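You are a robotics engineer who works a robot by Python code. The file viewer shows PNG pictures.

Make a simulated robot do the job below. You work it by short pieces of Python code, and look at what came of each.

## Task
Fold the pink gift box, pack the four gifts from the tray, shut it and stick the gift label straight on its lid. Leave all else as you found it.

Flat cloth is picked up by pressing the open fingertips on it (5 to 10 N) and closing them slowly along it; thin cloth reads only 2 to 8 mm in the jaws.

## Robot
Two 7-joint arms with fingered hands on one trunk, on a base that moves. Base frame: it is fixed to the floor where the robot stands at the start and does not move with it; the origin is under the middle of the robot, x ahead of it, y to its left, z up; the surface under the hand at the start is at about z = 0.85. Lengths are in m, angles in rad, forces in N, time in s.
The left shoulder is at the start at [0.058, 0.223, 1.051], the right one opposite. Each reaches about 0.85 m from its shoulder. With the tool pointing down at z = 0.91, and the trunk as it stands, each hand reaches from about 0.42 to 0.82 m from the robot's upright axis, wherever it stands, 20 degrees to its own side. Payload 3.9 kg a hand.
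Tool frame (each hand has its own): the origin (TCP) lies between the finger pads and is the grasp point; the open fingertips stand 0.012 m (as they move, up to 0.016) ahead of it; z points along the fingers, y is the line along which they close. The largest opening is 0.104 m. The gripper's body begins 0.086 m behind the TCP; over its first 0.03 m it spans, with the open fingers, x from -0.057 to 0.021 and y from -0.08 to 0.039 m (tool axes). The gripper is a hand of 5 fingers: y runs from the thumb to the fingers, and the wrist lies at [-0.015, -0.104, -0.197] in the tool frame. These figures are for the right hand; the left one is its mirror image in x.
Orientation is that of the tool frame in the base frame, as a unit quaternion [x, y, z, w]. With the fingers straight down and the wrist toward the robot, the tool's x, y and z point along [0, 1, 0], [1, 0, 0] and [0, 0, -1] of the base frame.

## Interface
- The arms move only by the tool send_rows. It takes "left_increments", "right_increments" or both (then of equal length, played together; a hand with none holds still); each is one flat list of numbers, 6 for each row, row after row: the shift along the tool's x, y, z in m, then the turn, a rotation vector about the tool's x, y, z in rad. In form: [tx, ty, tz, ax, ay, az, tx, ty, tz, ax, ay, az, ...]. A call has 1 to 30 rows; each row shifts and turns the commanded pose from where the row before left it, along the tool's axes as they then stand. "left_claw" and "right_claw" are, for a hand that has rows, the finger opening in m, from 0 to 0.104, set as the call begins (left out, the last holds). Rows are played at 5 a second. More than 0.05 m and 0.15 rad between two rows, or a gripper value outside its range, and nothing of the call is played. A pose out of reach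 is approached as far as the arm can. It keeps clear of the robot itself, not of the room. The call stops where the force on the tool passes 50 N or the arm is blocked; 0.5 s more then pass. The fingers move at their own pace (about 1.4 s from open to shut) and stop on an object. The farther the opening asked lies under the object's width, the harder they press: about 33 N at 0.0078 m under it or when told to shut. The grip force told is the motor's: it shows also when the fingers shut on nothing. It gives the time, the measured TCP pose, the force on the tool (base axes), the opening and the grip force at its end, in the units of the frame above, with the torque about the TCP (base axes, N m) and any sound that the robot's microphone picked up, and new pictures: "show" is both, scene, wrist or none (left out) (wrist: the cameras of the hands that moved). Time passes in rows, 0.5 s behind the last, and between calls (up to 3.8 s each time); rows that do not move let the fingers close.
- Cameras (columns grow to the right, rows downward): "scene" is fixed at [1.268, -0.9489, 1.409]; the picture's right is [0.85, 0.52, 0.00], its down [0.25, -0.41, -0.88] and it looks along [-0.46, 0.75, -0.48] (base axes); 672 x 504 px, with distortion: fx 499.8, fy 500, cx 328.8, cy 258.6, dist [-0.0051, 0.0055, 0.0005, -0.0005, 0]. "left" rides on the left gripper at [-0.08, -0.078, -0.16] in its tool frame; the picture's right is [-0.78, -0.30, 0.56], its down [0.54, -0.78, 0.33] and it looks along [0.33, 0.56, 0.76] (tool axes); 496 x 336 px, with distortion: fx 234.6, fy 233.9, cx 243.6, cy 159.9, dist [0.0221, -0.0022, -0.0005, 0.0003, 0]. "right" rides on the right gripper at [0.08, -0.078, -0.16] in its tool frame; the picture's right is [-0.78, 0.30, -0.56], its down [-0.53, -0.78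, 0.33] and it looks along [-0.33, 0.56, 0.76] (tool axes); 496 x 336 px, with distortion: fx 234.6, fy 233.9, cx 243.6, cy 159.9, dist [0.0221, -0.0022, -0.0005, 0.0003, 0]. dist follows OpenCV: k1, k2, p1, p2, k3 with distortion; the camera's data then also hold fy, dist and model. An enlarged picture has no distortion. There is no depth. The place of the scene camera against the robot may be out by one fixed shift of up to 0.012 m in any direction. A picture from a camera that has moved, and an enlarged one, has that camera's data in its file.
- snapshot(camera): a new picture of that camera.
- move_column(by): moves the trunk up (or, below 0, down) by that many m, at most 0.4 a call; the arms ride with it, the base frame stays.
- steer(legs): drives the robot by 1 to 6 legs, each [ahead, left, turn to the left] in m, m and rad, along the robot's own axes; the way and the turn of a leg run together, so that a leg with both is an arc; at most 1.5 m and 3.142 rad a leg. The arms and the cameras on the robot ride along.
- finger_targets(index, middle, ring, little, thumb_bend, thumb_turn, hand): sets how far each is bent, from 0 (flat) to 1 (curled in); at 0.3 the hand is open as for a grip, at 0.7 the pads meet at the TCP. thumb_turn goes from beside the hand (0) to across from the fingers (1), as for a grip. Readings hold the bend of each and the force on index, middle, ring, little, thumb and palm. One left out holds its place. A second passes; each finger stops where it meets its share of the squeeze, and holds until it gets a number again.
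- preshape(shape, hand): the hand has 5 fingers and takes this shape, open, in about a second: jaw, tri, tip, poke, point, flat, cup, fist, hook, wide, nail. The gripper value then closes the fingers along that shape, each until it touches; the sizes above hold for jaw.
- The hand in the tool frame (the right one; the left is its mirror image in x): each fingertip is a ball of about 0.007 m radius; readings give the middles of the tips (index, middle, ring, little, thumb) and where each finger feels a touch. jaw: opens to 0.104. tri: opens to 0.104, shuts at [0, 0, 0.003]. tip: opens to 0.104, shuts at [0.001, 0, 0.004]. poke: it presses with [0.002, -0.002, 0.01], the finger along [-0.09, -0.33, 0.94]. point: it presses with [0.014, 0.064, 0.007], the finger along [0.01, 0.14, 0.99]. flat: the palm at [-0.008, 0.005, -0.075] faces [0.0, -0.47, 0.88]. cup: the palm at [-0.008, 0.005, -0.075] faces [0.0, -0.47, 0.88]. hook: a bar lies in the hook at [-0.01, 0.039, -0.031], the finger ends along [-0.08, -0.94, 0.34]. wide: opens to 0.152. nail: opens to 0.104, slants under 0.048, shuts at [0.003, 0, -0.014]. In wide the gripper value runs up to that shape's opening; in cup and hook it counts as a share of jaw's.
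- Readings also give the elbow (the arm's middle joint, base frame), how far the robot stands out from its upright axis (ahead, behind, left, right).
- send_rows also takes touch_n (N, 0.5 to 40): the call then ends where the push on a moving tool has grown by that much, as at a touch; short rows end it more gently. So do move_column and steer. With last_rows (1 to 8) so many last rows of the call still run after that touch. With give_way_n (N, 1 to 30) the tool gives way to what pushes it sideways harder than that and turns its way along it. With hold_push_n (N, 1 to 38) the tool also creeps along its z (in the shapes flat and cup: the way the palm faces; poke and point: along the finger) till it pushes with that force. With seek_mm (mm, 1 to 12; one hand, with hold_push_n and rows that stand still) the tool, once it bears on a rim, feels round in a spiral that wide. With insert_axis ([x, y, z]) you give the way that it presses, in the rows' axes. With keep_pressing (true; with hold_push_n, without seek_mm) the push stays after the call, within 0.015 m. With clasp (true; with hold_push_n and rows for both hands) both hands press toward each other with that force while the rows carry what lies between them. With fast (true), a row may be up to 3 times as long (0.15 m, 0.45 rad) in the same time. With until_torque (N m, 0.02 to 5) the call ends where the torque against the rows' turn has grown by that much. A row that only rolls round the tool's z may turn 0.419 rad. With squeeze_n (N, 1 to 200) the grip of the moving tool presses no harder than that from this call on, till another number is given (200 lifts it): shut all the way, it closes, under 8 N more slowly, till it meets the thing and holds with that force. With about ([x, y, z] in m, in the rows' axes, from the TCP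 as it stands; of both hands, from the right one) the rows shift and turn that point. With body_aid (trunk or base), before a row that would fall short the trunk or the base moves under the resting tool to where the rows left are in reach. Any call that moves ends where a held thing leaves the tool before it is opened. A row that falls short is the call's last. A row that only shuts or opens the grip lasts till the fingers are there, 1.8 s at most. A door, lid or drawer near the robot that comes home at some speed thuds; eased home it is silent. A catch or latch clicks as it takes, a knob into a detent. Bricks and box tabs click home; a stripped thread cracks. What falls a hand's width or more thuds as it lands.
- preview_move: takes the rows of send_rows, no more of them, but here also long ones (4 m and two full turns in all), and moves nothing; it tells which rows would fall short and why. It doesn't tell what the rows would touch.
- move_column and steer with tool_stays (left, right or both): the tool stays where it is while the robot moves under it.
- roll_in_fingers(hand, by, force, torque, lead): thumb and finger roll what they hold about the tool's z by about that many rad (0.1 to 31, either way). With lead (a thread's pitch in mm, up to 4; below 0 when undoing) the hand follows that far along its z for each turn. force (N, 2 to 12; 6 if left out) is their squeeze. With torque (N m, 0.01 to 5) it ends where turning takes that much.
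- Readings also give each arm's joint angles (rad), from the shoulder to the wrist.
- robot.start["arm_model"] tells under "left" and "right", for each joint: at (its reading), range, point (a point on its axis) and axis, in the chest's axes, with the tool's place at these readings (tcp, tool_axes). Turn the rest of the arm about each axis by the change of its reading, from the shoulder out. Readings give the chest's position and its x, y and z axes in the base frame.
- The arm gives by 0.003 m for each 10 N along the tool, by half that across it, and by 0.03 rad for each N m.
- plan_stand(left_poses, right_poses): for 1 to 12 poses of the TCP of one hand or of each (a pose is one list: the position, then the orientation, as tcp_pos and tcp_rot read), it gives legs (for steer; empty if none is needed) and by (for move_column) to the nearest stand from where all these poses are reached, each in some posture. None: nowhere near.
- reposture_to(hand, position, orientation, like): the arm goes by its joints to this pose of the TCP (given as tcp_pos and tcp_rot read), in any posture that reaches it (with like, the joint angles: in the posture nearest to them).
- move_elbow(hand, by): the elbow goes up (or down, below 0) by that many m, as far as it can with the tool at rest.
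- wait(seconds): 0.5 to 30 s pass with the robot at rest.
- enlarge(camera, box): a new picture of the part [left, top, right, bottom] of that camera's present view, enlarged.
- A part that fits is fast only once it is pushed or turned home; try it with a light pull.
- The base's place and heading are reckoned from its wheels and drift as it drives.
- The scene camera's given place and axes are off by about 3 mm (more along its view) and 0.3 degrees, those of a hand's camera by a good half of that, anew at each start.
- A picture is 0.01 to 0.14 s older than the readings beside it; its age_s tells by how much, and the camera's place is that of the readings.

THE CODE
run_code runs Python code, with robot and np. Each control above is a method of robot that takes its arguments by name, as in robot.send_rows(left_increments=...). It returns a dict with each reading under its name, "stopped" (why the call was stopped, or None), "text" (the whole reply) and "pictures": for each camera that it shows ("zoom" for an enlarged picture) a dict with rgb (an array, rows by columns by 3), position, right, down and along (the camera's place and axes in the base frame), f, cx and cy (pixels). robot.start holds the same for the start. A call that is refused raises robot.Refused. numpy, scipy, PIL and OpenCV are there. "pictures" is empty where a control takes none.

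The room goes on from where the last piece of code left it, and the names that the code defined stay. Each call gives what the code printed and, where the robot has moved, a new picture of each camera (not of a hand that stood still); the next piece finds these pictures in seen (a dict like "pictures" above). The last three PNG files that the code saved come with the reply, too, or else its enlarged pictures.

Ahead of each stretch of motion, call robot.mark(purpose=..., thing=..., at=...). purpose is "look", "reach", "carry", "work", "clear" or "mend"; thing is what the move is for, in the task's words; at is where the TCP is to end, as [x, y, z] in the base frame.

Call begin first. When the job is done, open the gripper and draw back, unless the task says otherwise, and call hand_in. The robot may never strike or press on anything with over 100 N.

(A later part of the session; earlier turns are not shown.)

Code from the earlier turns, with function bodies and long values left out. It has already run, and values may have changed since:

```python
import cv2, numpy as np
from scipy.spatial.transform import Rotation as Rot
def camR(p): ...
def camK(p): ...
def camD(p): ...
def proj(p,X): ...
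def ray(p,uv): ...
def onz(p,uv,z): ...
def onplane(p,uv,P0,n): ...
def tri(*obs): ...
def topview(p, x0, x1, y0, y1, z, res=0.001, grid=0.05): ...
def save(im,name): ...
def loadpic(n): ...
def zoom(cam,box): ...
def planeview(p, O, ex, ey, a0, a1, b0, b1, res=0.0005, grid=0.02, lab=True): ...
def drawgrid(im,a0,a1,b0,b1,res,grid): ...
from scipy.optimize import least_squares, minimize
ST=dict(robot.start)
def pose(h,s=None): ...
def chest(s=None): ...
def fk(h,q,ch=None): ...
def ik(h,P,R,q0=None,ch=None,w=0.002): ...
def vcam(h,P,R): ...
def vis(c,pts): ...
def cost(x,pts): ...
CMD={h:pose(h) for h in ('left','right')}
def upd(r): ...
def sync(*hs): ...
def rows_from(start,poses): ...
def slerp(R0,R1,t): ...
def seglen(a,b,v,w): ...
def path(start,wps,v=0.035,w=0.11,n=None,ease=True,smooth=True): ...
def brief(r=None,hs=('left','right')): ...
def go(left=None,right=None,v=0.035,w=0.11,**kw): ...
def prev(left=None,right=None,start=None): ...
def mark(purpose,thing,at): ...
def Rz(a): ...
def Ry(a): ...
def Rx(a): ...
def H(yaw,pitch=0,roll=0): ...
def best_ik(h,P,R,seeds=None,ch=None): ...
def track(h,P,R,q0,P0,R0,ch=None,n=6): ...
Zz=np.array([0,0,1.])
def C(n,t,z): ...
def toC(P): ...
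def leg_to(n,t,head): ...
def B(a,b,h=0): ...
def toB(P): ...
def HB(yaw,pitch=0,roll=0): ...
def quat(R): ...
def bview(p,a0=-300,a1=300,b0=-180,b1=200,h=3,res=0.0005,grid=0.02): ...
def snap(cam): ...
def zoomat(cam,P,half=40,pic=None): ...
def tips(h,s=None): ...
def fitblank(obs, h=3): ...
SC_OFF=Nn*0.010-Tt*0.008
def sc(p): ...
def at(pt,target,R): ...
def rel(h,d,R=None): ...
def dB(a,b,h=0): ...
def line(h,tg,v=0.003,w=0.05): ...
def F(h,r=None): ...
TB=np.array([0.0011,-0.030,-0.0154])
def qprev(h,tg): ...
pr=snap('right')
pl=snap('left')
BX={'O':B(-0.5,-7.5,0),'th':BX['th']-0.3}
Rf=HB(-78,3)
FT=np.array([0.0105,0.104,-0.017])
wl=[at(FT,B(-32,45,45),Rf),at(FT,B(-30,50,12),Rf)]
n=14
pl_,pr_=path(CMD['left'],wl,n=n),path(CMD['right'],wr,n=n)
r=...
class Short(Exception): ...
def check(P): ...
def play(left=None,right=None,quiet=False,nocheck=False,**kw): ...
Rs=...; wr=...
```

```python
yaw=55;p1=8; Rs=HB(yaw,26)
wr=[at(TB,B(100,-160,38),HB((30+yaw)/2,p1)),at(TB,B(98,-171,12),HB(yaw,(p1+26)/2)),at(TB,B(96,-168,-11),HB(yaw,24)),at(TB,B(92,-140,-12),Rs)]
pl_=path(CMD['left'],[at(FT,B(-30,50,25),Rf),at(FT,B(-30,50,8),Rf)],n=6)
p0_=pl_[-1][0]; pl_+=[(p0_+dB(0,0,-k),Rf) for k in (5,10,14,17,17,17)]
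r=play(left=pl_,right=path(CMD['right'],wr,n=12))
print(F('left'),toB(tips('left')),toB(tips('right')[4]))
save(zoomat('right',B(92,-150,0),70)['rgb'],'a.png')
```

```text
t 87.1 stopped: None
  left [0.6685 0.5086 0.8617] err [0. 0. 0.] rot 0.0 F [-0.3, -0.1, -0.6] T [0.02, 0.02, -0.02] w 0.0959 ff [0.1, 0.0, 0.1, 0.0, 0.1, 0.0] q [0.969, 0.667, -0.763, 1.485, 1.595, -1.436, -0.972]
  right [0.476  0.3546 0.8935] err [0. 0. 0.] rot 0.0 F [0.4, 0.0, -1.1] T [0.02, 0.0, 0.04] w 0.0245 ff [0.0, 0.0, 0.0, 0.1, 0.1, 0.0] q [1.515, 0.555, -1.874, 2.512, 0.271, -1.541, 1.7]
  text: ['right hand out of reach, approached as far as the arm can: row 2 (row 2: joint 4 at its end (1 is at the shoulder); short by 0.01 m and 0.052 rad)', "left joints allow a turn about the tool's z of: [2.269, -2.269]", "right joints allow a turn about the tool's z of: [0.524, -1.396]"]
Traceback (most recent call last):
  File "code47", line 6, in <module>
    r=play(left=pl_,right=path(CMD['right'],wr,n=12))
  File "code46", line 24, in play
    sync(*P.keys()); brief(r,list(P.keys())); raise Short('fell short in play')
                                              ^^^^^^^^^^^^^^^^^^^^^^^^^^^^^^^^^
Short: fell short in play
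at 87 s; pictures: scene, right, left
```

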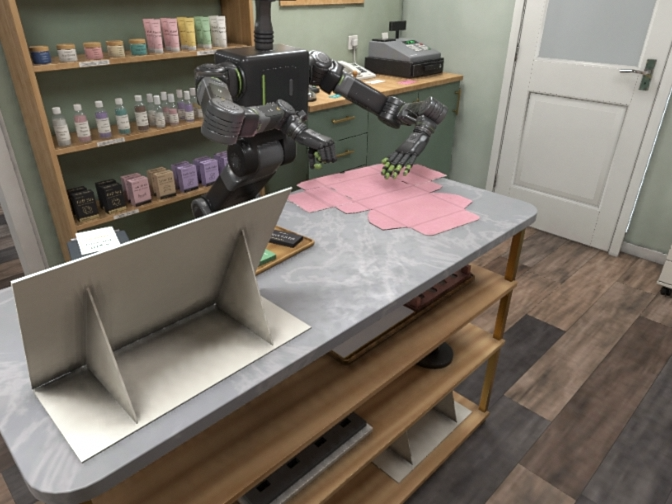

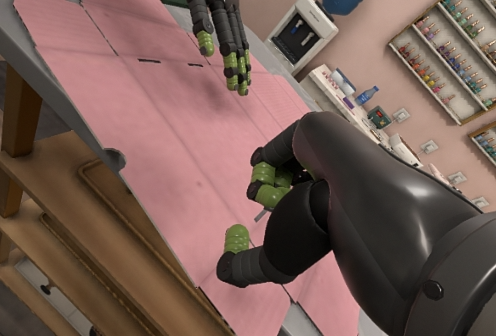

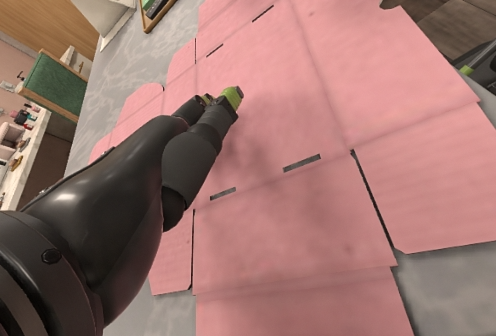

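```python
def jtrace(h,pts):
    q=np.array(ST[h+'_joint angles']); out=[]
    for P,R in pts:
        q,ep,er_,js=ik(h,P,R,q); out.append(np.r_[q,ep*1000])
    return np.array(out)
print(jtrace('right',[pose('right')]))
for yaw,pf in ((55,26),(65,26),(65,22),(75,22)):
    Rs=HB(yaw,pf)
    wr=[at(TB,B(95,-135,42),HB(42,6)),at(TB,B(85,-168,22),HB(yaw,6)),at(TB,B(82,-168,-3),HB(yaw,pf-7)),at(TB,B(82,-162,-12),HB(yaw,pf)),at(TB,B(85,-140,-12),Rs)]
    print(yaw,pf,jtrace('right',path(CMD['right'],wr,n=14))[:,3].round(2))
```

```text
[[ 1.4821  0.5666 -1.8489  2.5058  0.2616 -1.5393  1.6693  0.2548]]
55 26 [2.5  2.48 2.45 2.41 2.4  2.41 2.42 2.43 2.44 2.44 2.44 2.42 2.39 2.37]
65 26 [2.5  2.47 2.43 2.4  2.4  2.4  2.41 2.4  2.4  2.41 2.41 2.39 2.36 2.33]
65 22 [2.5  2.47 2.44 2.4  2.4  2.4  2.41 2.41 2.39 2.4  2.4  2.39 2.36 2.33]
75 22 [2.5  2.46 2.42 2.4  2.39 2.39 2.4  2.39 2.37 2.36 2.36 2.34 2.31 2.28]
at 87 s; pictures: none, as the robot has not moved
```

```python
yaw,pf=65,24; Rs=HB(yaw,pf)
wr=[at(TB,B(95,-135,42),HB(42,6)),at(TB,B(85,-168,22),HB(yaw,6)),at(TB,B(82,-168,-3),HB(yaw,pf-7)),at(TB,B(82,-162,-12),HB(yaw,pf)),at(TB,B(85,-140,-12),Rs)]
pl_=path(CMD['left'],[at(FT,B(-30,50,22),Rf),at(FT,B(-30,50,8),Rf)],n=7)
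p0_=pl_[-1][0]; pl_+=[(p0_+dB(0,0,-k),Rf) for k in (5,10,14,17,17,17)]
r=play(left=pl_,right=path(CMD['right'],wr,n=14))
print(F('left'),toB(tips('left')),toB(tips('right')[4]))
save(zoomat('right',B(92,-150,0),70)['rgb'],'a.png')
```

```text
t 90.5 stopped: None
  left [0.6777 0.4962 0.8253] err [ 0.6 -4.8  6.7] rot 0.04 F [2.3, -1.1, 10.3] T [-1.07, 0.22, 0.18] w 0.0001 ff [4.3, 5.1, 1.3, 0.0, 0.0, 0.1] q [0.923, 0.621, -0.764, 1.391, 1.58, -1.374, -1.066]
  right [0.4689 0.3929 0.8388] err [-2.2  0.2  2.7] rot 0.009 F [-4.7, 0.5, 0.2] T [0.01, -0.06, -0.21] w 0.0248 ff [0.0, 0.0, 0.0, 0.0, 4.7, 0.0] q [1.292, 0.775, -1.897, 2.346, -0.061, -0.731, 1.316]
  text: ["left joints allow a turn about the tool's z of: [2.094, -2.443]", "right joints allow a turn about the tool's z of: [1.396, -3.316]"]
[ 0.1  2.5 10.3] [[-30.3913  31.2617   7.5696]
 [-23.5257  55.3145   8.2226]
 [-38.9887  73.0839   8.4959]
 [-66.6679  87.9467  15.5769]
 [-64.6943  -8.8793  26.4731]] [  86.5428 -143.4135   -9.6915]
at 90 s; pictures: scene, right, left, a.png
```

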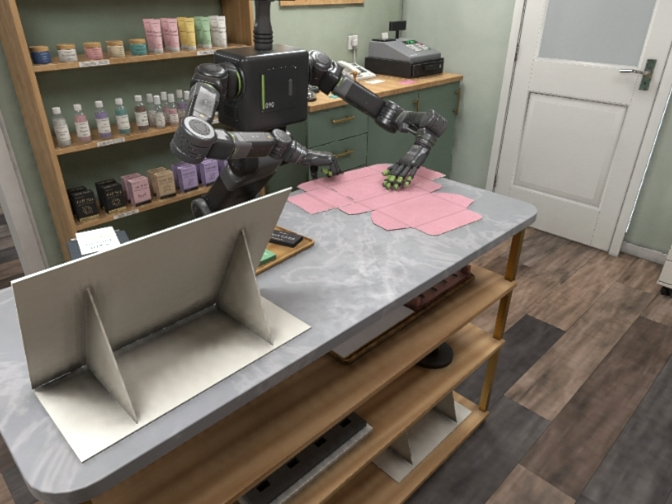

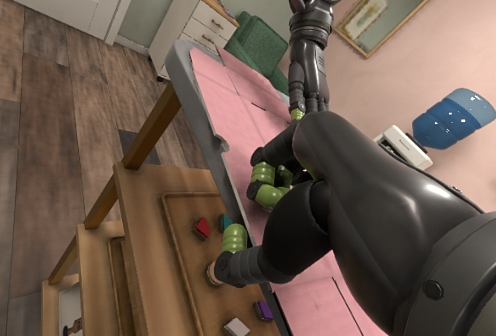

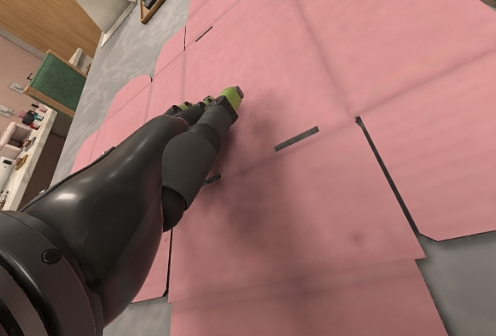

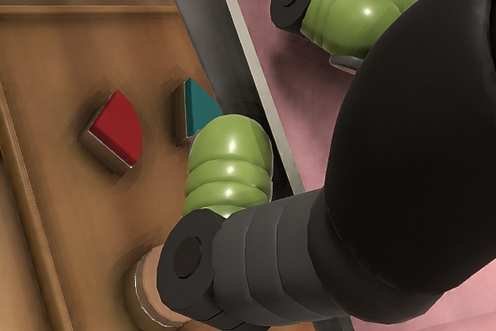

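```python
zr=zoomat('right',B(92,-150,0),70); pr=snap('right'); pl=snap('left')
print('card top edge',toB(onz(zr,[(236,0),(270,100),(303,193)],0.855)))
print('card bottom edge',toB(onz(zr,[(226,0),(261,100),(293,193)],0.852)))
print('touch',r.get('right_touch'),toB(pose('right')[0]+pose('right')[1]@np.array(r['right_touch'][4])),toC(pose('right')[0]+pose('right')[1]@np.array(r['right_touch'][4])))
print(toC(tips('right')[4]), r['right_fingertips'][4])
save(bview(pl,-200,280,-180,120),'b.png')
save(bview(sc(snap('scene')),-320,320,-200,400,res=0.0007),'c.png')
```

```text
card top edge [[  57.0362 -144.7137    5.    ]
 [  80.3756 -144.5665    5.    ]
 [  98.9047 -144.0931    5.    ]]
card bottom edge [[  54.906  -144.3287    2.    ]
 [  78.6023 -143.6521    2.    ]
 [  97.4923 -143.2562    2.    ]]
touch [None, None, None, None, [-0.0083, -0.0448, -0.0363]] [ 109.7098 -142.8668    3.4858] [0.3314 0.4467 0.8535]
[0.3349 0.4696 0.8403] [0.0019, -0.0313, -0.0157]
at 90 s; pictures: b.png, c.png
```

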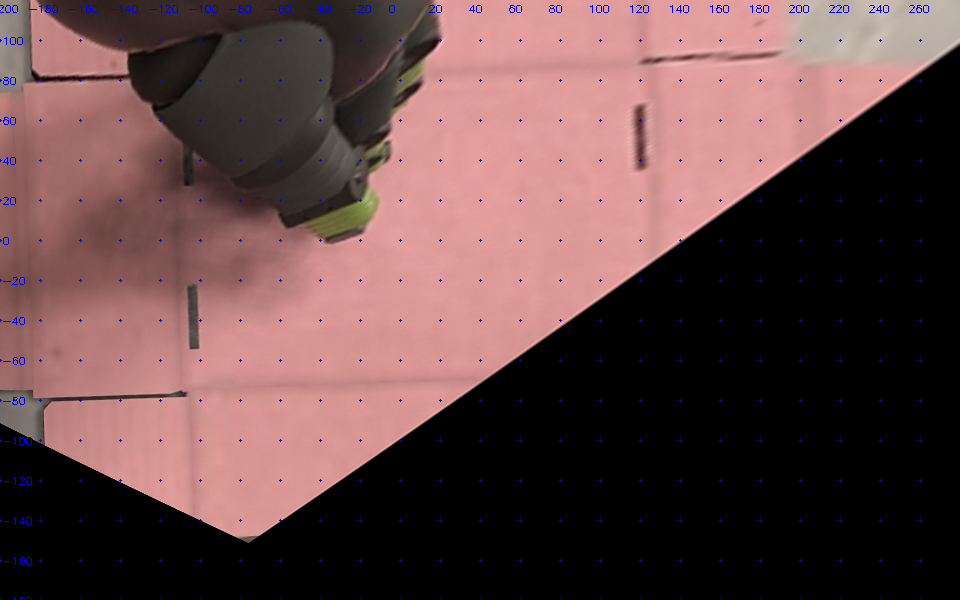

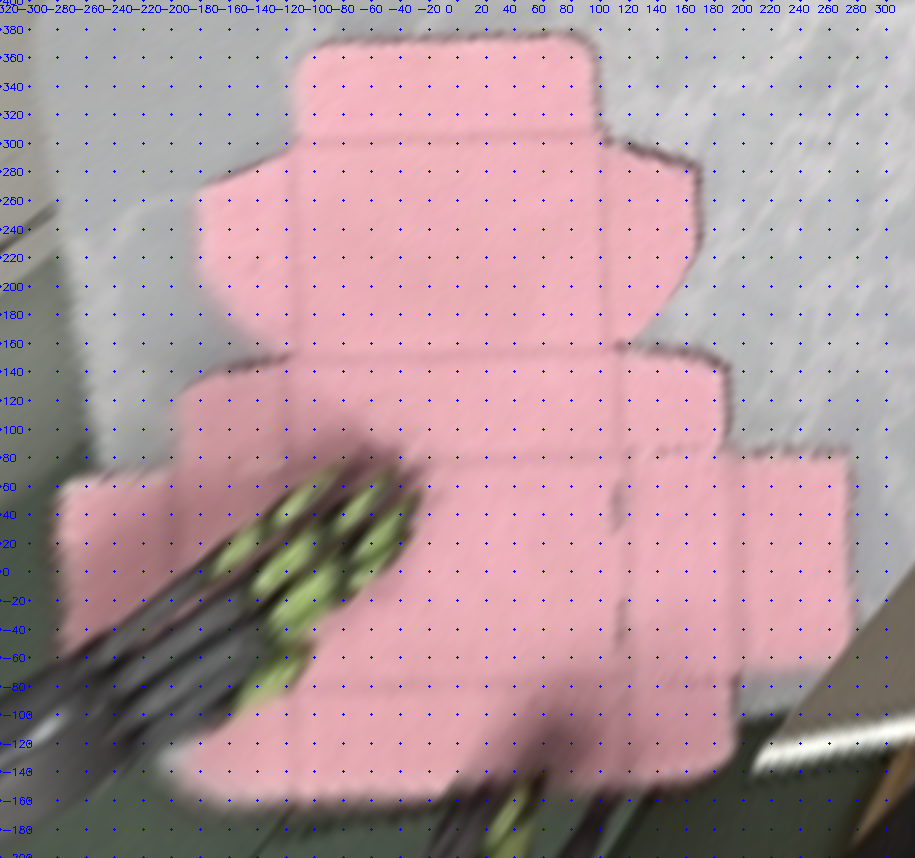

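```python
BX={'O':B(1.5,5,0),'th':BX['th']+1.8}
print(toB(tips('right')[4]))
def wallpt(th,rho=62,d=11.5,a=88,hb=-76.5):
    t=np.radians(th); return B(a,hb-rho*np.cos(t)-d*np.sin(t),3+2+rho*np.sin(t)-d*np.cos(t))
Rs=HB(38,20); Rs2=HB(35,12)
wr=[at(TB,B(82,-149,-11),HB(50,22)),at(TB,B(83,-146,-10),Rs),at(TB,B(84,-145.5,0),Rs),at(TB,B(86,-142,11),HB(37,17))]
pts=path(CMD['right'],wr,v=0.008,w=0.08,ease=False)
pts+=[at(TB,wallpt(t),slerp(HB(37,17),Rs2,(t-17)/28)) for t in (24,31,38,45)]
print(jtrace('right',pts)[:,3].round(2))
mark('work','pink gift box front wall',pts[-1][0])
r=play(right=pts+[pts[-1]]*2)
p,R=pose('right')
print(F('right'),r['right_mean force'],F('left'),r.get('right_touch'),toB(tips('right')[4]))
if r.get('right_touch'): print(toB(p+R@np.array(r['right_touch'][4])))
save(zoomat('scene',B(40,-80,20)-SC_OFF,70)['rgb'],'a.png')
```

```text
[  80.3391 -151.0115   -9.6915]
[2.36 2.37 2.39 2.4  2.4  2.4  2.41 2.42 2.43 2.43 2.43 2.42 2.41]
t 94.0 stopped: None
  right [0.4901 0.3626 0.8824] err [-0.9  0.8  0.5] rot 0.006 F [-5.8, -0.4, -2.3] T [0.0, -0.18, -0.08] w 0.0257 ff [0.1, 0.0, 0.0, 0.0, 6.7, 0.1] q [1.347, 0.602, -1.658, 2.421, 0.384, -1.424, 1.428]
  text: ["right joints allow a turn about the tool's z of: [1.396, -1.047]"]
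[ 2.6 -5.2 -2.3] [-5.79, 0.68, -2.41] [ 2.6  6.3 15.7] [None, None, None, None, [0.0014, -0.03, -0.0182]] [  87.5778 -131.8986   39.854 ]
[  87.6938 -130.2729   44.0005]
at 94 s; pictures: scene, right, left, a.png
```

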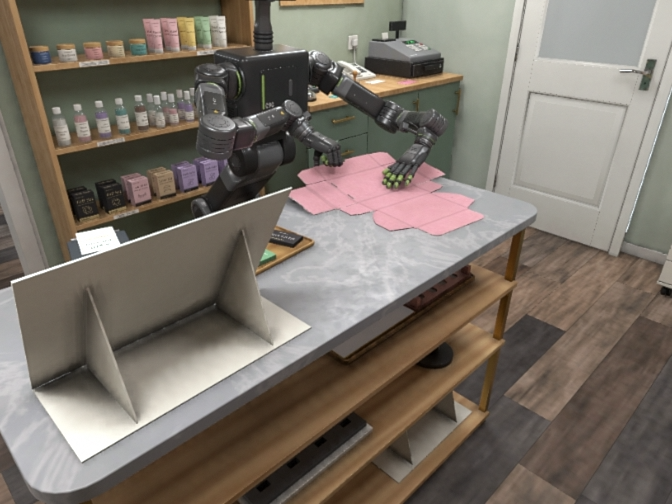

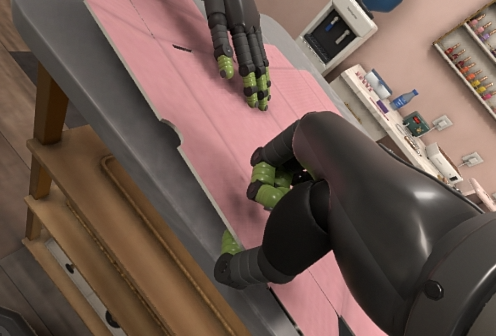

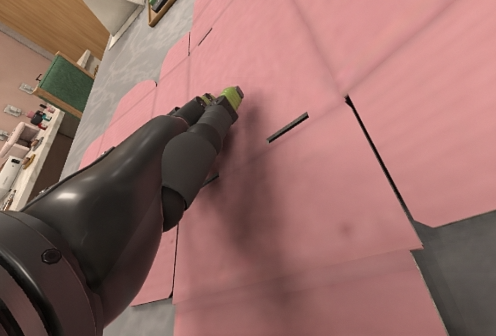

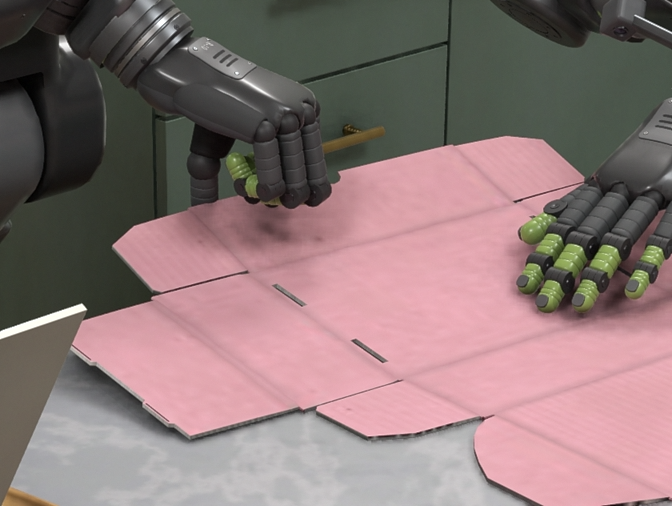

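```python
zs=sc(zoomat('scene',B(40,-80,20)-SC_OFF,70)); pr=snap('right'); pl=snap('left')
zr=zoom('right',[70,0,260,190]); save(zr['rgb'],'a.png')
zl=zoom('left',[150,0,450,200]); save(zl['rgb'],'b.png')
zs2=sc(zoomat('scene',B(-60,-80,20)-SC_OFF,50)); save(zs2['rgb'],'c.png')
print(toB(tips('left')),ST['left_finger forces'])
```

```text
[[-28.6482  28.8912  16.1621]
 [-24.5131  53.4459  11.2313]
 [-36.2525  72.6681  14.8455]
 [-65.8723  89.9894  21.272 ]
 [-64.9804  -8.3931  32.0358]] [5.1, 10.9, 0.1, 0.1, 0.1, 0.0]
at 94 s; pictures: a.png, b.png, c.png
```

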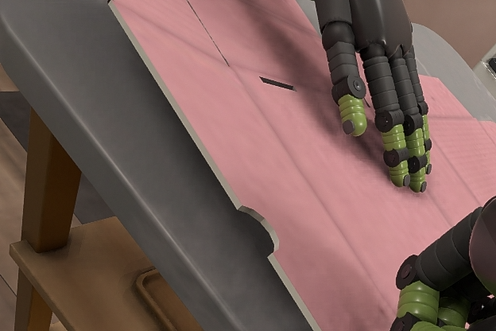

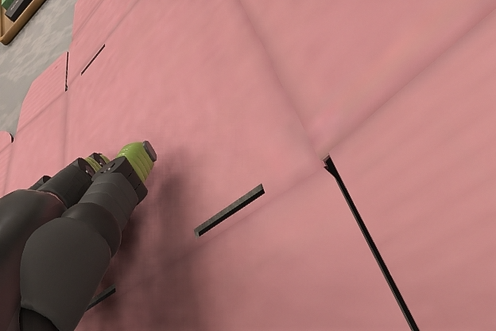

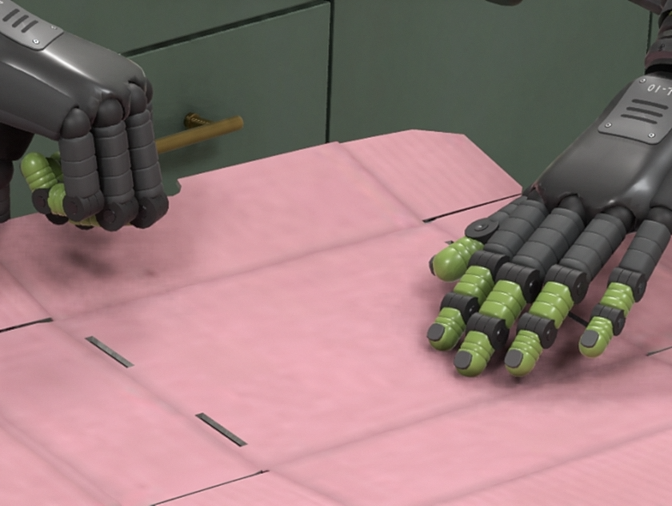

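```python
pL,RL=CMD['left']; tipL=pL+RL@FT
Rf2=HB(-80,3)@Rot.from_rotvec([0,0,0]).as_matrix()
ax=Rf2[:,1]*[1,1,0]; ax/=np.linalg.norm(ax)
Rr=Rot.from_rotvec(ax*np.radians(4)).as_matrix()
if (Rr@Rf2@np.array([-0.022,0,0]))[2]>(Rf2@np.array([-0.022,0,0]))[2]: Rr=Rr.T
Rf2=Rr@Rf2
tg=at(FT,tipL+dB(0,-22,-11),Rf2)
r=play(left=path(CMD['left'],[tg],n=6,ease=False)+[tg]*2)
print(F('left'),F('right'),r['right_finger forces'],r.get('right_touch'),toB(tips('left')),toB(tips('right')[4]))
save(zoomat('scene',B(40,-80,20)-SC_OFF,70)['rgb'],'a.png')
```

```text
t 96.2 stopped: None
  left [0.6652 0.5008 0.8236] err [ 6.5 -8.2 16.7] rot 0.095 F [10.6, -4.9, 22.9] T [-2.04, 0.65, 1.16] w 0.0001 ff [7.0, 15.6, 0.1, 0.1, 0.0, 0.0] q [0.826, 0.695, -0.721, 1.534, 1.574, -1.267, -1.052]
  text: ["left joints allow a turn about the tool's z of: [2.269, -2.443]"]
[ 0.5 11.7 22.9] [ 1.4 -2.7 -3.8] [0.0, 0.0, 0.1, 0.1, 5.3, 0.0] [None, None, None, None, [-0.0002, -0.0293, -0.0172]] [[-31.0015  10.2537  10.1611]
 [-27.7615  38.3861   8.888 ]
 [-39.6715  55.9545  13.5087]
 [-70.1686  70.4867  20.6116]
 [-66.4883 -26.8682  24.1379]] [  87.8865 -131.3376   38.354 ]
at 96 s; pictures: scene, left, a.png
```

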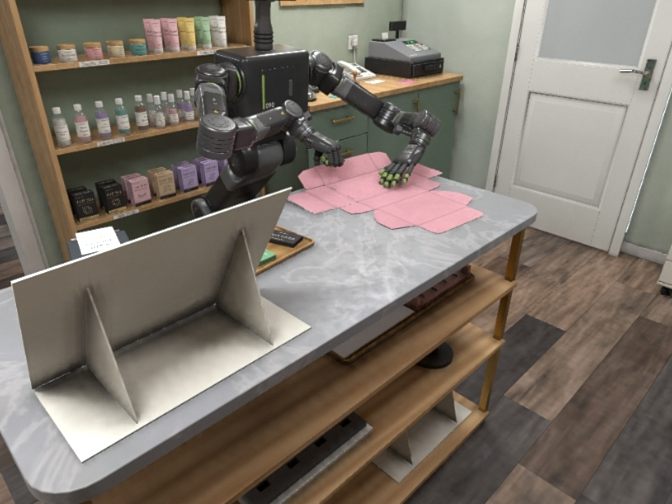

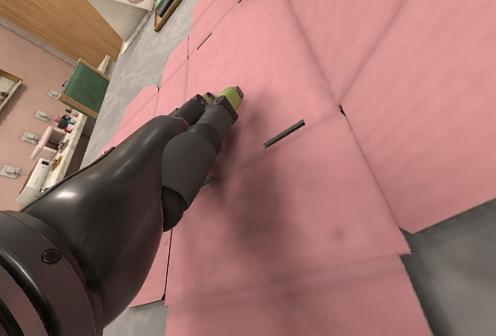

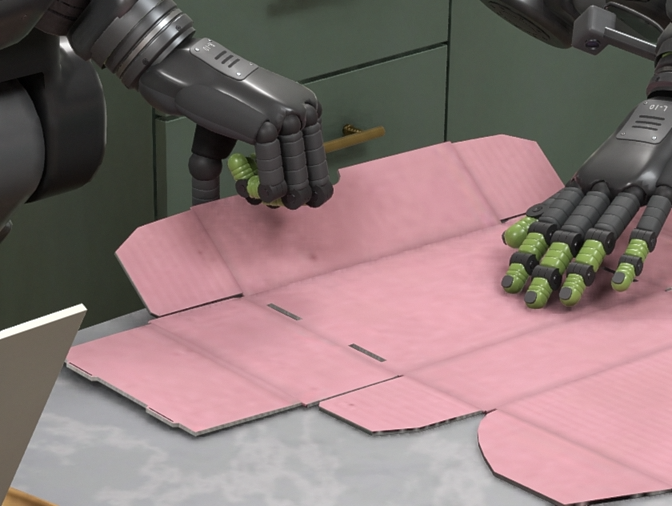

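```python
zs=sc(zoomat('scene',B(40,-80,20)-SC_OFF,70)); pl=snap('left')
print(toB(onz(zs,[(283,312),(367,352),(400,376),(243,296),(488,411),(505,221)],0.853)))
print(toB(onz(pl,[(283,134),(341,108)],0.853)))
save(bview(sc(snap('scene')),-320,320,-200,400,res=0.0007),'c.png')
```

```text
[[ 107.9448  -52.2593    3.    ]
 [ 107.4911   35.1247    3.    ]
 [ 115.8095   78.036     3.    ]
 [ 111.5543  -91.7628    3.    ]
 [ 108.2659  151.0967    3.    ]
 [-130.2098 -105.2235    3.    ]]
[[-102.8129  -51.781     3.    ]
 [-106.1432  -90.0942    3.    ]]
at 96 s; pictures: c.png
```

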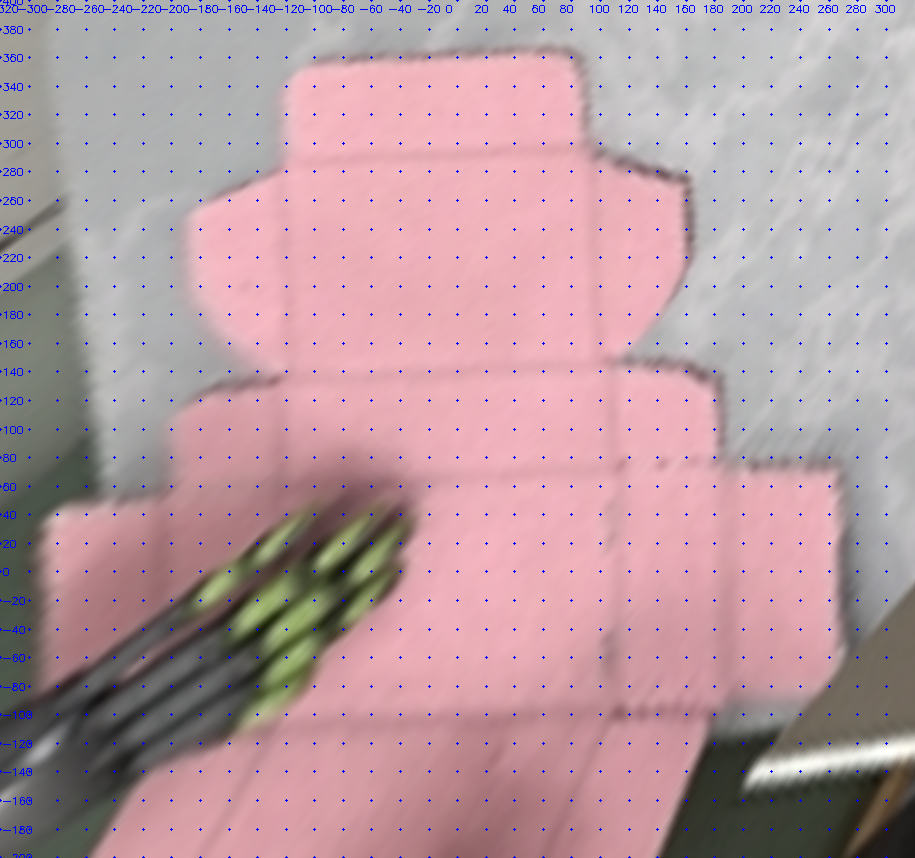

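```python
BX={'O':B(-1,-6,0),'th':BX['th']+2.0}
print(toB(tips('right')[4]))
Rs3=HB(30,10)
ths=[47,55,63,71,79,87,95,102,107,110]
pts=[at(TB,wallpt(t,rho=min(62,59+0.7*i)),slerp(CMD['right'][1],Rs3,min(1,(i+1)/5))) for i,t in enumerate(ths)]
mark('work','pink gift box front wall',pts[-1][0])
r=play(right=pts+[pts[-1]]*2)
p,R=pose('right')
print(F('right'),r['right_mean force'],F('left'),r['left_finger forces'],r.get('right_touch'),toB(tips('right')[4]))
if r.get('right_touch'): print(toB(p+R@np.array(r['right_touch'][4])))
zs=sc(zoomat('scene',B(40,-60,30)-SC_OFF,70)); save(zs['rgb'],'a.png')
```

```text
[  84.4582 -128.3634   38.354 ]
t 99.2 stopped: None
  right [0.5446 0.3379 0.9079] err [-0.8  1.8  0.7] rot 0.01 F [-2.4, 0.9, -0.5] T [-0.01, 0.0, -0.06] w 0.026 ff [0.0, 0.0, 0.0, 0.0, 3.6, 0.0] q [1.442, 0.632, -1.567, 2.265, 0.595, -1.326, 1.325]
  text: ["right joints allow a turn about the tool's z of: [1.745, -4.014]"]
[-0.  -2.6 -0.5] [-3.48, 0.83, -0.07] [-1.4  7.2 21.1] [4.9, 16.1, 0.1, 0.0, 0.0, 0.0] [None, None, None, None, [-0.0008, -0.0263, -0.0056]] [ 86.3794 -69.796   66.6444]
[ 85.5178 -61.9792  58.9324]
at 99 s; pictures: scene, right, left, a.png
```

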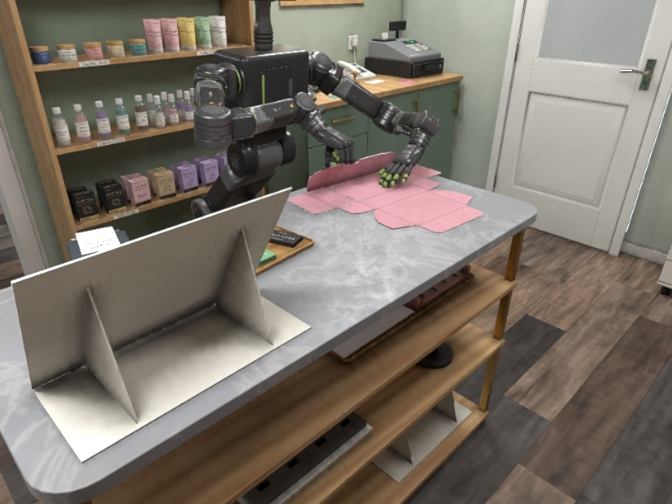

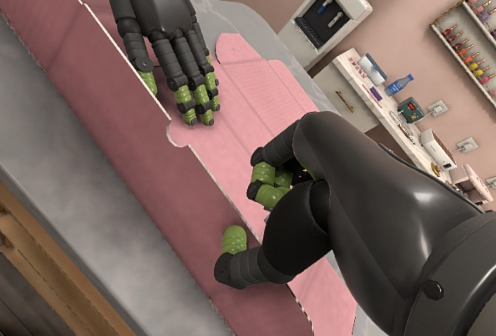

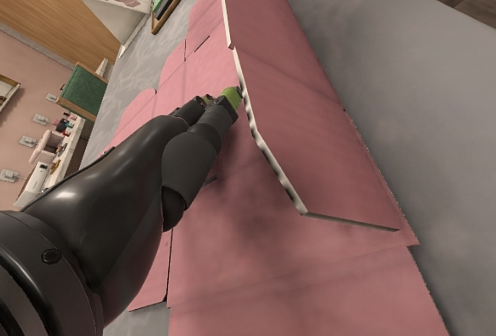

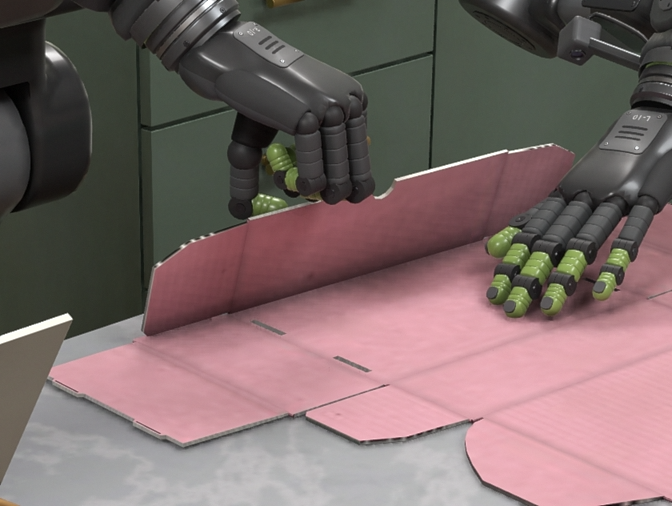

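```python
HBF=76.5; HA=117.0; EA=116.0; WH=73.5; BR=7.0; IW=70.5; LIDL=149.0; LA=107.0
def fold(Pts,p0,axis,ang):
    return (Pts-p0)@Rot.from_rotvec(np.array(axis,float)*np.radians(ang)).as_matrix().T+p0
def panelpts(name,ab,A,dep=0):
    P=np.array([(a,b,3.0-dep) for a,b in np.atleast_2d(ab)],float); g=lambda k:A.get(k,0)
    z=3.0
    if name in('eFR','eKR'): P=fold(P,np.array([EA,0,z]),[0,-1,0],g(name))
    if name in('eFL','eKL'): P=fold(P,np.array([-EA,0,z]),[0,1,0],g(name))
    if name=='dR': P=fold(P,np.array([LA,0,z]),[0,-1,0],g(name))
    if name=='dL': P=fold(P,np.array([-LA,0,z]),[0,1,0],g(name))
    if name=='tuck': P=fold(P,np.array([0,HBF+WH+LIDL,z]),[1,0,0],g(name))
    if name in('dR','dL','tuck','lid'): P=fold(P,np.array([0,HBF+WH,z]),[1,0,0],g('lid'))
    if name in('dR','dL','tuck','lid','K','eKR','eKL'): P=fold(P,np.array([0,HBF,z]),[1,0,0],g('K'))
    if name in('F','eFR','eFL'): P=fold(P,np.array([0,-HBF,z]),[-1,0,0],g('F'))
    if name[0] in 'RL' and len(name)==2:
        s=1 if name[0]=='R' else -1; k=int(name[1]); hs=[HA+1.5,HA+1.5+WH+1,HA+1.5+WH+1+BR]
        for j in range(k,0,-1): P=fold(P,np.array([s*hs[j-1],0,z]),[0,-s,0],g(name[0]+str(j)))
    return P
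def mir(L): return [(-a,b) for a,b in L]
OUT={'base':[(-118.5,-76.5),(118.5,-76.5),(118.5,76.5),(-118.5,76.5)],
'F':[(-116,-76.5),(116,-76.5),(116,-151),(11,-151),(0,-140),(-11,-151),(-116,-151)],'K':[(-116,76.5),(116,76.5),(116,150),(-116,150)],
'eFR':[(116,-80),(188,-80),(188,-133),(164,-145.5),(116,-149)],'eKR':[(116,80),(188,80),(188,133),(164,145.5),(116,149)],
'R1':[(118.5,-78),(193,-78),(193,78),(118.5,78)],'R2':[(193,-74.5),(200,-74.5),(200,74.5),(193,74.5)],'R3':[(200,-74.5),(270.5,-72),(270.5,72),(200,74.5)],
'lid':[(-107,150),(107,150),(107,299),(-107,299)],'dR':[(107,153),(122,156),(148,178),(172,216),(172,271),(107,294)],
'tuck':[(-102.5,299),(102.5,299),(102.5,346),(96,361),(82,367),(-82,367),(-96,361),(-102.5,346)]}
for k,m_ in (('eFL','eFR'),('eKL','eKR'),('L1','R1'),('L2','R2'),('L3','R3'),('dL','dR')): OUT[k]=mir(OUT[m_])
ANG={}
def Bw(P,bx=None):
    bx=bx or BX; t=np.radians(bx['th']); u=np.array([np.cos(t),np.sin(t),0]); r_=np.array([np.sin(t),-np.cos(t),0])
    P=np.atleast_2d(P)/1000; return bx['O']+P[:,:1]*r_+P[:,1:2]*u+P[:,2:]*Zz
def overlay(p,A=None,bx=None,k=1.5):
    A=ANG if A is None else A
    im=cv2.resize(np.ascontiguousarray(p['rgb']),None,fx=k,fy=k,interpolation=cv2.INTER_CUBIC)
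    for n_,o in OUT.items():
        W=Bw(panelpts(n_,o,A),bx); W=np.vstack([np.linspace(W[i],W[(i+1)%len(W)],6) for i in range(len(W))])
        uv=(proj(p,W)+0.5)*k-0.5
        for i in range(len(uv)-1):
            if uv[i,0]>-5e3 and uv[i+1,0]>-5e3: cv2.line(im,tuple(np.round(uv[i]*16).astype(int)),tuple(np.round(uv[i+1]*16).astype(int)),(0,90,255),1,cv2.LINE_AA,4)
    return im
def fit(obs,free,apply=True):
    # obs: (pic,uv,panel,(a,b)[,depth]); free: names of angles, or 'pose'
    names=[f for f in free if f!='pose']; x0=[ANG.get(n_,0) for n_ in names]+([0,0,0] if 'pose' in free else [])
    def un(x):
        A=dict(ANG); A.update(dict(zip(names,x))); bx=BX
        if 'pose' in free: bx={'O':B(x[-3],x[-2],0),'th':BX['th']+x[-1]}
        return A,bx
    def f(x):
        A,bx=un(x); out=[]
        for o in obs:
            W=Bw(panelpts(o[2],o[3],A,o[4] if len(o)>4 else 0),bx)[0]; d=ray(o[0],o[1])[0]; v=W-np.array(o[0]['position'])
            out+=list((v-d*(v@d))*1000)
        return np.array(out)
    s=least_squares(f,np.array(x0,float)); A,bx=un(s.x)
    print('fit',{n_:round(float(A[n_]),1) for n_ in names},s.x[len(names):].round(1),'res',np.linalg.norm(s.fun.reshape(-1,3),axis=1).round(1))
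    if apply: ANG.update(A); BX.update(bx)
    return A,bx
ANG['F']=108
fit([(zs,(269,327),'base',(112.7,-40.7)),(zs,(352,364),'base',(112.7,40.7)),(zs,(386,384),'base',(117,78.5)),(zs,(482,420),'lid',(107,151)),(zs,(248,222),'F',(116,-151)),(zs,(507,153),'F',(-116,-151)),(zs,(183,441),'R3',(270.5,72))],['F','pose'],apply=False)
mark('clear','pink gift box front wall',at(TB,wallpt(72),Rs3)[0])
r=play(right=[at(TB,wallpt(t),Rs3) for t in (105,98,90,82,75,72)]); print(F('right'),r.get('right_touch'))
zs=sc(zoomat('scene',B(40,-60,30)-SC_OFF,70)); save(zs['rgb'],'a.png')
```

```text
fit {'F': 108.2} [ 3.  -2.8  1.5] res [2.1 1.1 0.4 2.5 2.  1.7 2.6]
t 101.5 stopped: None
  right [0.5098 0.3525 0.9014] err [2.3 2.2 0.9] rot 0.007 F [-0.8, 0.4, -0.7] T [0.02, -0.05, 0.0] w 0.0246 ff [0.1, 0.0, 0.0, 0.0, 1.2, 0.0] q [1.412, 0.604, -1.6, 2.37, 0.525, -1.428, 1.414]
  text: ["right joints allow a turn about the tool's z of: [1.396, -4.363]"]
[-0.1 -0.9 -0.7] [None, None, None, None, [-0.0024, -0.0251, -0.0159]]
at 102 s; pictures: scene, right, a.png
```

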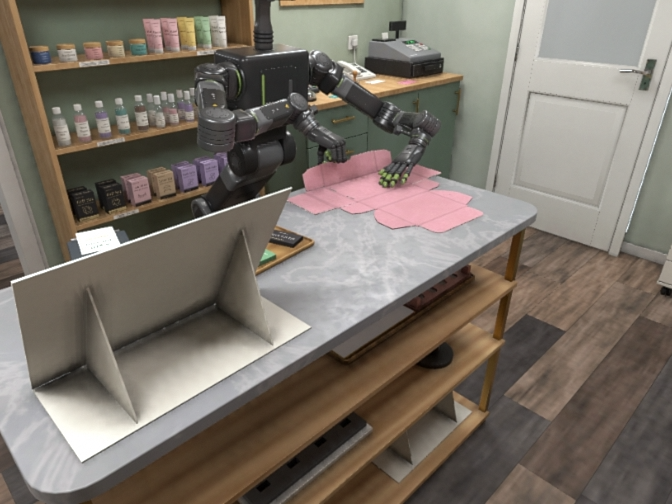

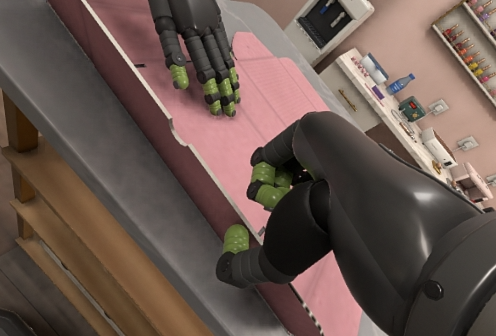

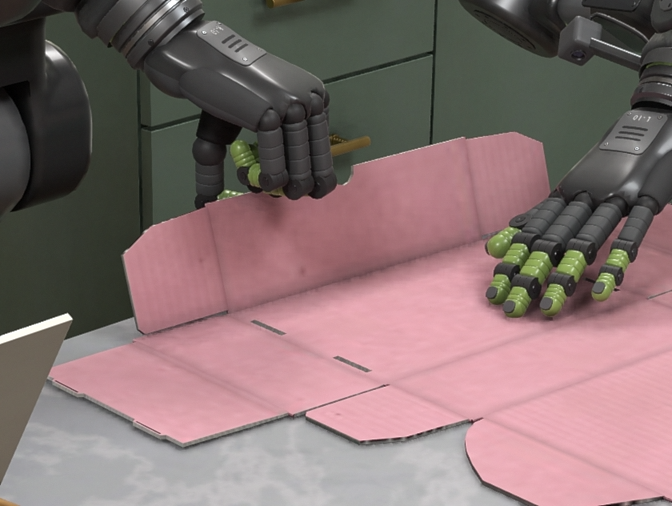

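```python
fit([(zs,(269,327),'base',(112.7,-40.7)),(zs,(352,364),'base',(112.7,40.7)),(zs,(386,384),'base',(117,78.5)),(zs,(482,420),'lid',(107,151)),(zs,(206,204),'F',(116,-151)),(zs,(465,139),'F',(-116,-151)),(zs,(183,441),'R3',(270.5,72))],['F','pose'])
print(toB(tips('right')[4]))
mark('work','pink gift box front wall',at(TB,wallpt(50),Rs3)[0])
r=play(right=[at(TB,wallpt(t),Rs3) for t in (66,59,53,48)]); print(F('right'),r.get('right_touch'))
zs=sc(zoomat('scene',B(40,-60,30)-SC_OFF,70)); save(overlay(zs,k=1.5),'a.png')
print(toB(tips('left')),F('left'))
```

```text
fit {'F': 67.8} [1.2 0.  0.4] res [1.1 0.6 1.  2.  1.6 1.  2. ]
[  83.9022 -105.9773   61.6085]
t 102.8 stopped: None
  right [0.4907 0.3576 0.8839] err [2.  2.5 0.5] rot 0.008 F [-0.3, 0.0, 0.3] T [0.0, -0.02, 0.0] w 0.0244 ff [0.0, 0.1, 0.0, 0.1, 0.1, 0.0] q [1.356, 0.595, -1.641, 2.407, 0.438, -1.464, 1.45]
  text: ["right joints allow a turn about the tool's z of: [1.396, -1.047]"]
[ 0.1 -0.3  0.3] None
[[-33.0872  16.2906   6.164 ]
 [-26.2067  39.5127   5.2672]
 [-38.3777  59.6848  10.7391]
 [-67.833   75.7499  18.2196]
 [-69.91   -21.4588  21.3759]] [-1.2  5.6 20.7]
at 103 s; pictures: scene, right, a.png
```

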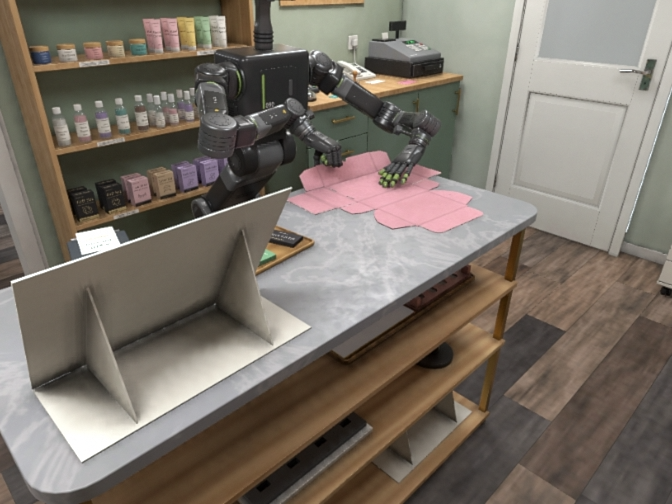

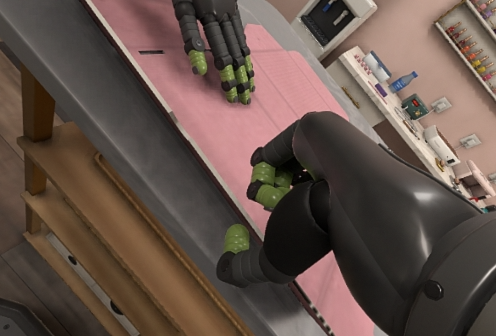

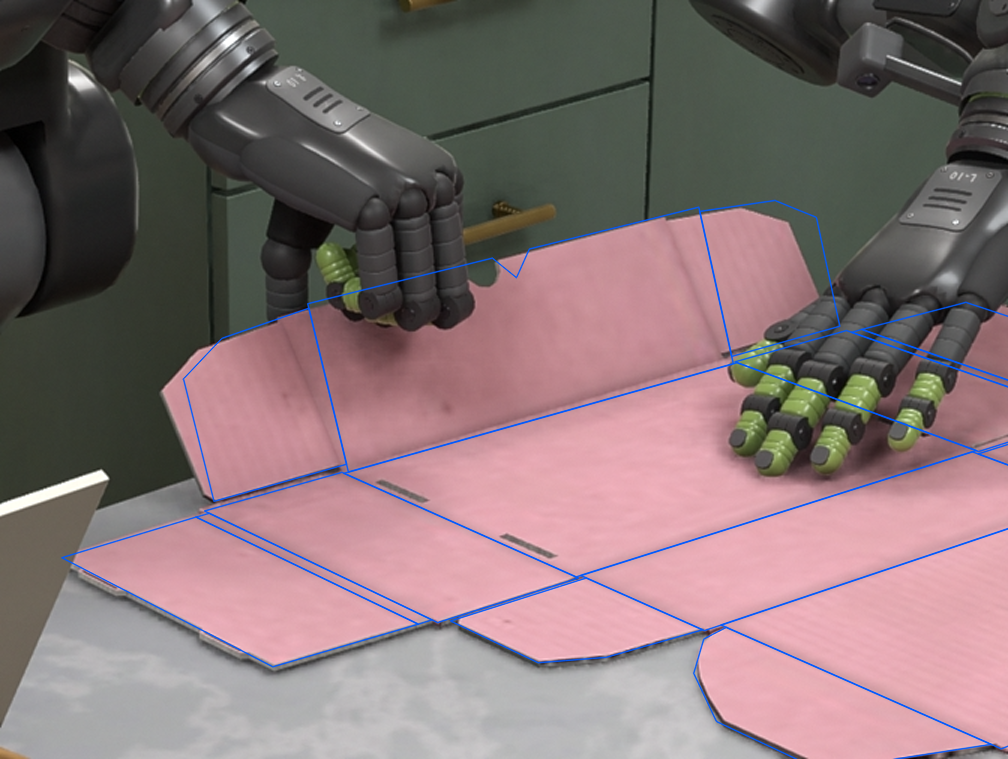

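```python
fit([(zs,(185,213),'F',(116,-151)),(zs,(445,144),'F',(-116,-151))],['F'])
pL,RL=CMD['left']; tipL=pL+RL@FT; print('cmd tip',toB(tipL))
Rf=HB(-82,3)
mark('work','pink gift box floor (hold down)',at(FT,B(-30,72,8),Rf)[0])
wl=[at(FT,B(-28,38,0),RL),at(FT,B(-29,50,18),Rf),at(FT,B(-30,70,16),Rf),at(FT,B(-30,72,2),Rf),at(FT,B(-30,72,-12),Rf)]
r=play(left=path(CMD['left'],wl,v=0.012)+[wl[-1]]); print(F('left'),toB(tips('left')))
zs=sc(zoomat('scene',B(40,-60,30)-SC_OFF,70)); save(overlay(zs,k=1.5),'a.png')
```

```text
fit {'F': 50.2} [] res [1.3 2.6]
cmd tip [-28.9442  31.1485 -20.    ]
t 105.6 stopped: None
  left [0.6949 0.4935 0.8231] err [-0.2 -2.9  7.5] rot 0.042 F [-1.7, 2.6, 12.7] T [-1.26, 0.08, -0.27] w 0.0001 ff [3.2, 5.8, 2.4, 0.0, 0.1, 0.0] q [0.956, 0.574, -0.761, 1.286, 1.574, -1.396, -1.129]
  text: ["left joints allow a turn about the tool's z of: [1.92, -2.443]"]
[-1.9 -2.5 12.7] [[-31.4437  49.9947   7.5508]
 [-23.4379  75.3237   7.5616]
 [-36.4785  93.2049   8.3201]
 [-66.0289 110.0535  13.8208]
 [-70.6731  13.4442  24.2569]]
at 106 s; pictures: scene, left, a.png
```

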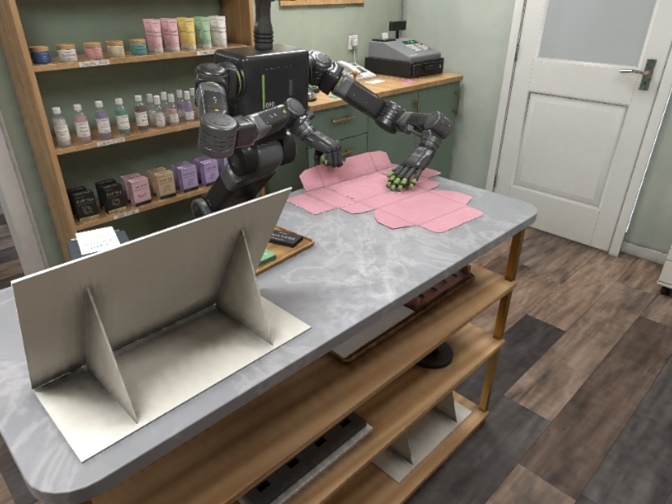

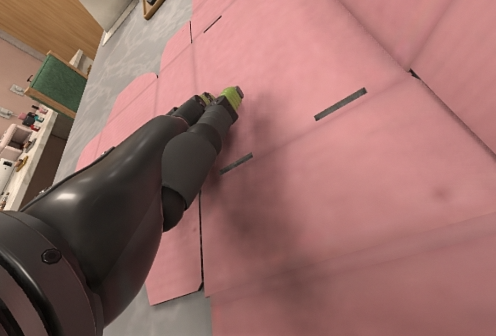

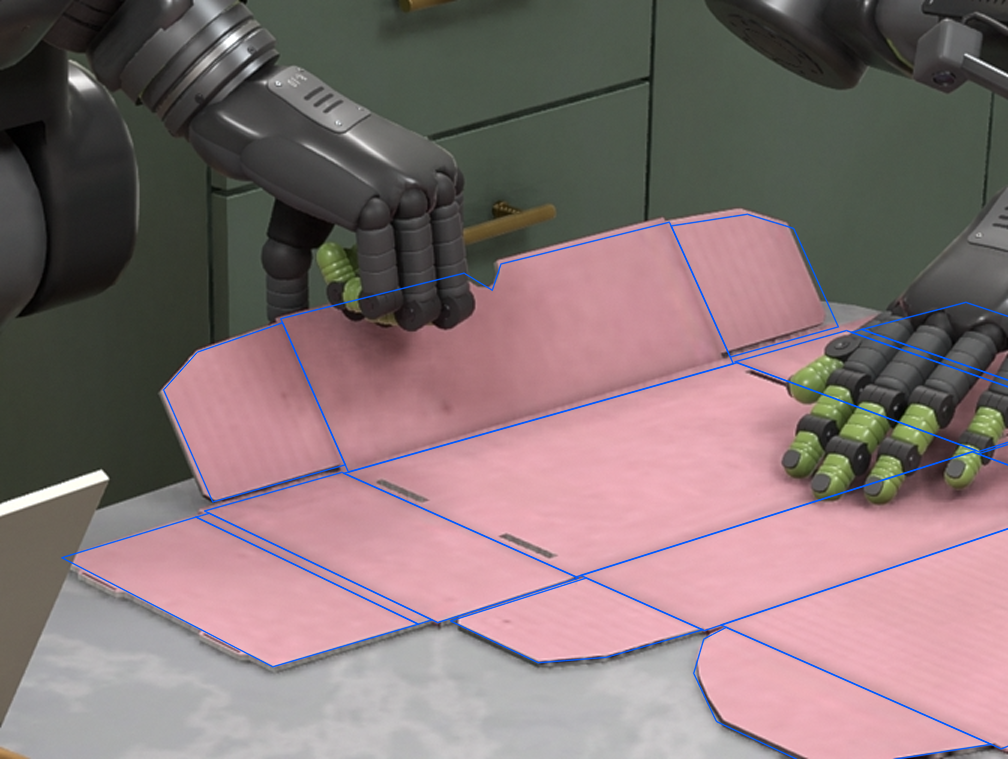

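```python
def wallpt2(th,rho=62,a=85): return wallpt(th,rho,11.5+2.0*np.clip((th-80)/30,0,1),a)
ths=[55,65,76,88,100,112,124,134,141,145]
pts=[at(TB,wallpt2(t),Rs3) for t in ths]
mark('work','pink gift box front wall',pts[-1][0])
r=play(right=pts+[pts[-1]]*2)
p,R=pose('right')
print(F('right'),r['right_mean force'],F('left'),r['left_finger forces'],r.get('right_touch'),toB(tips('right')[4]))
if r.get('right_touch'): print(toB(p+R@np.array(r['right_touch'][4])))
ANG['F']=145
zs=sc(zoomat('scene',B(40,-60,30)-SC_OFF,70)); save(overlay(zs,k=1.5),'a.png')
```

```text
t 108.5 stopped: None
  right [0.5776 0.329  0.8949] err [0.4 3.1 3.2] rot 0.01 F [-4.2, 0.6, 1.2] T [-0.01, 0.07, 0.0] w 0.0253 ff [0.0, 0.0, 0.0, 0.0, 6.0, 0.0] q [1.421, 0.63, -1.571, 2.142, 0.592, -1.225, 1.257]
  text: ["right joints allow a turn about the tool's z of: [1.92, -3.84]"]
[ 0.9 -4.2  1.2] [-4.37, 1.11, 1.64] [ 1.2  3.  13.8] [1.5, 11.7, 0.0, 0.1, 0.0, 0.0] [None, None, None, None, [-0.0004, -0.0272, -0.0063]] [ 81.4186 -34.8796  53.2871]
[ 81.0562 -29.6624  46.4724]
at 109 s; pictures: scene, right, left, a.png
```

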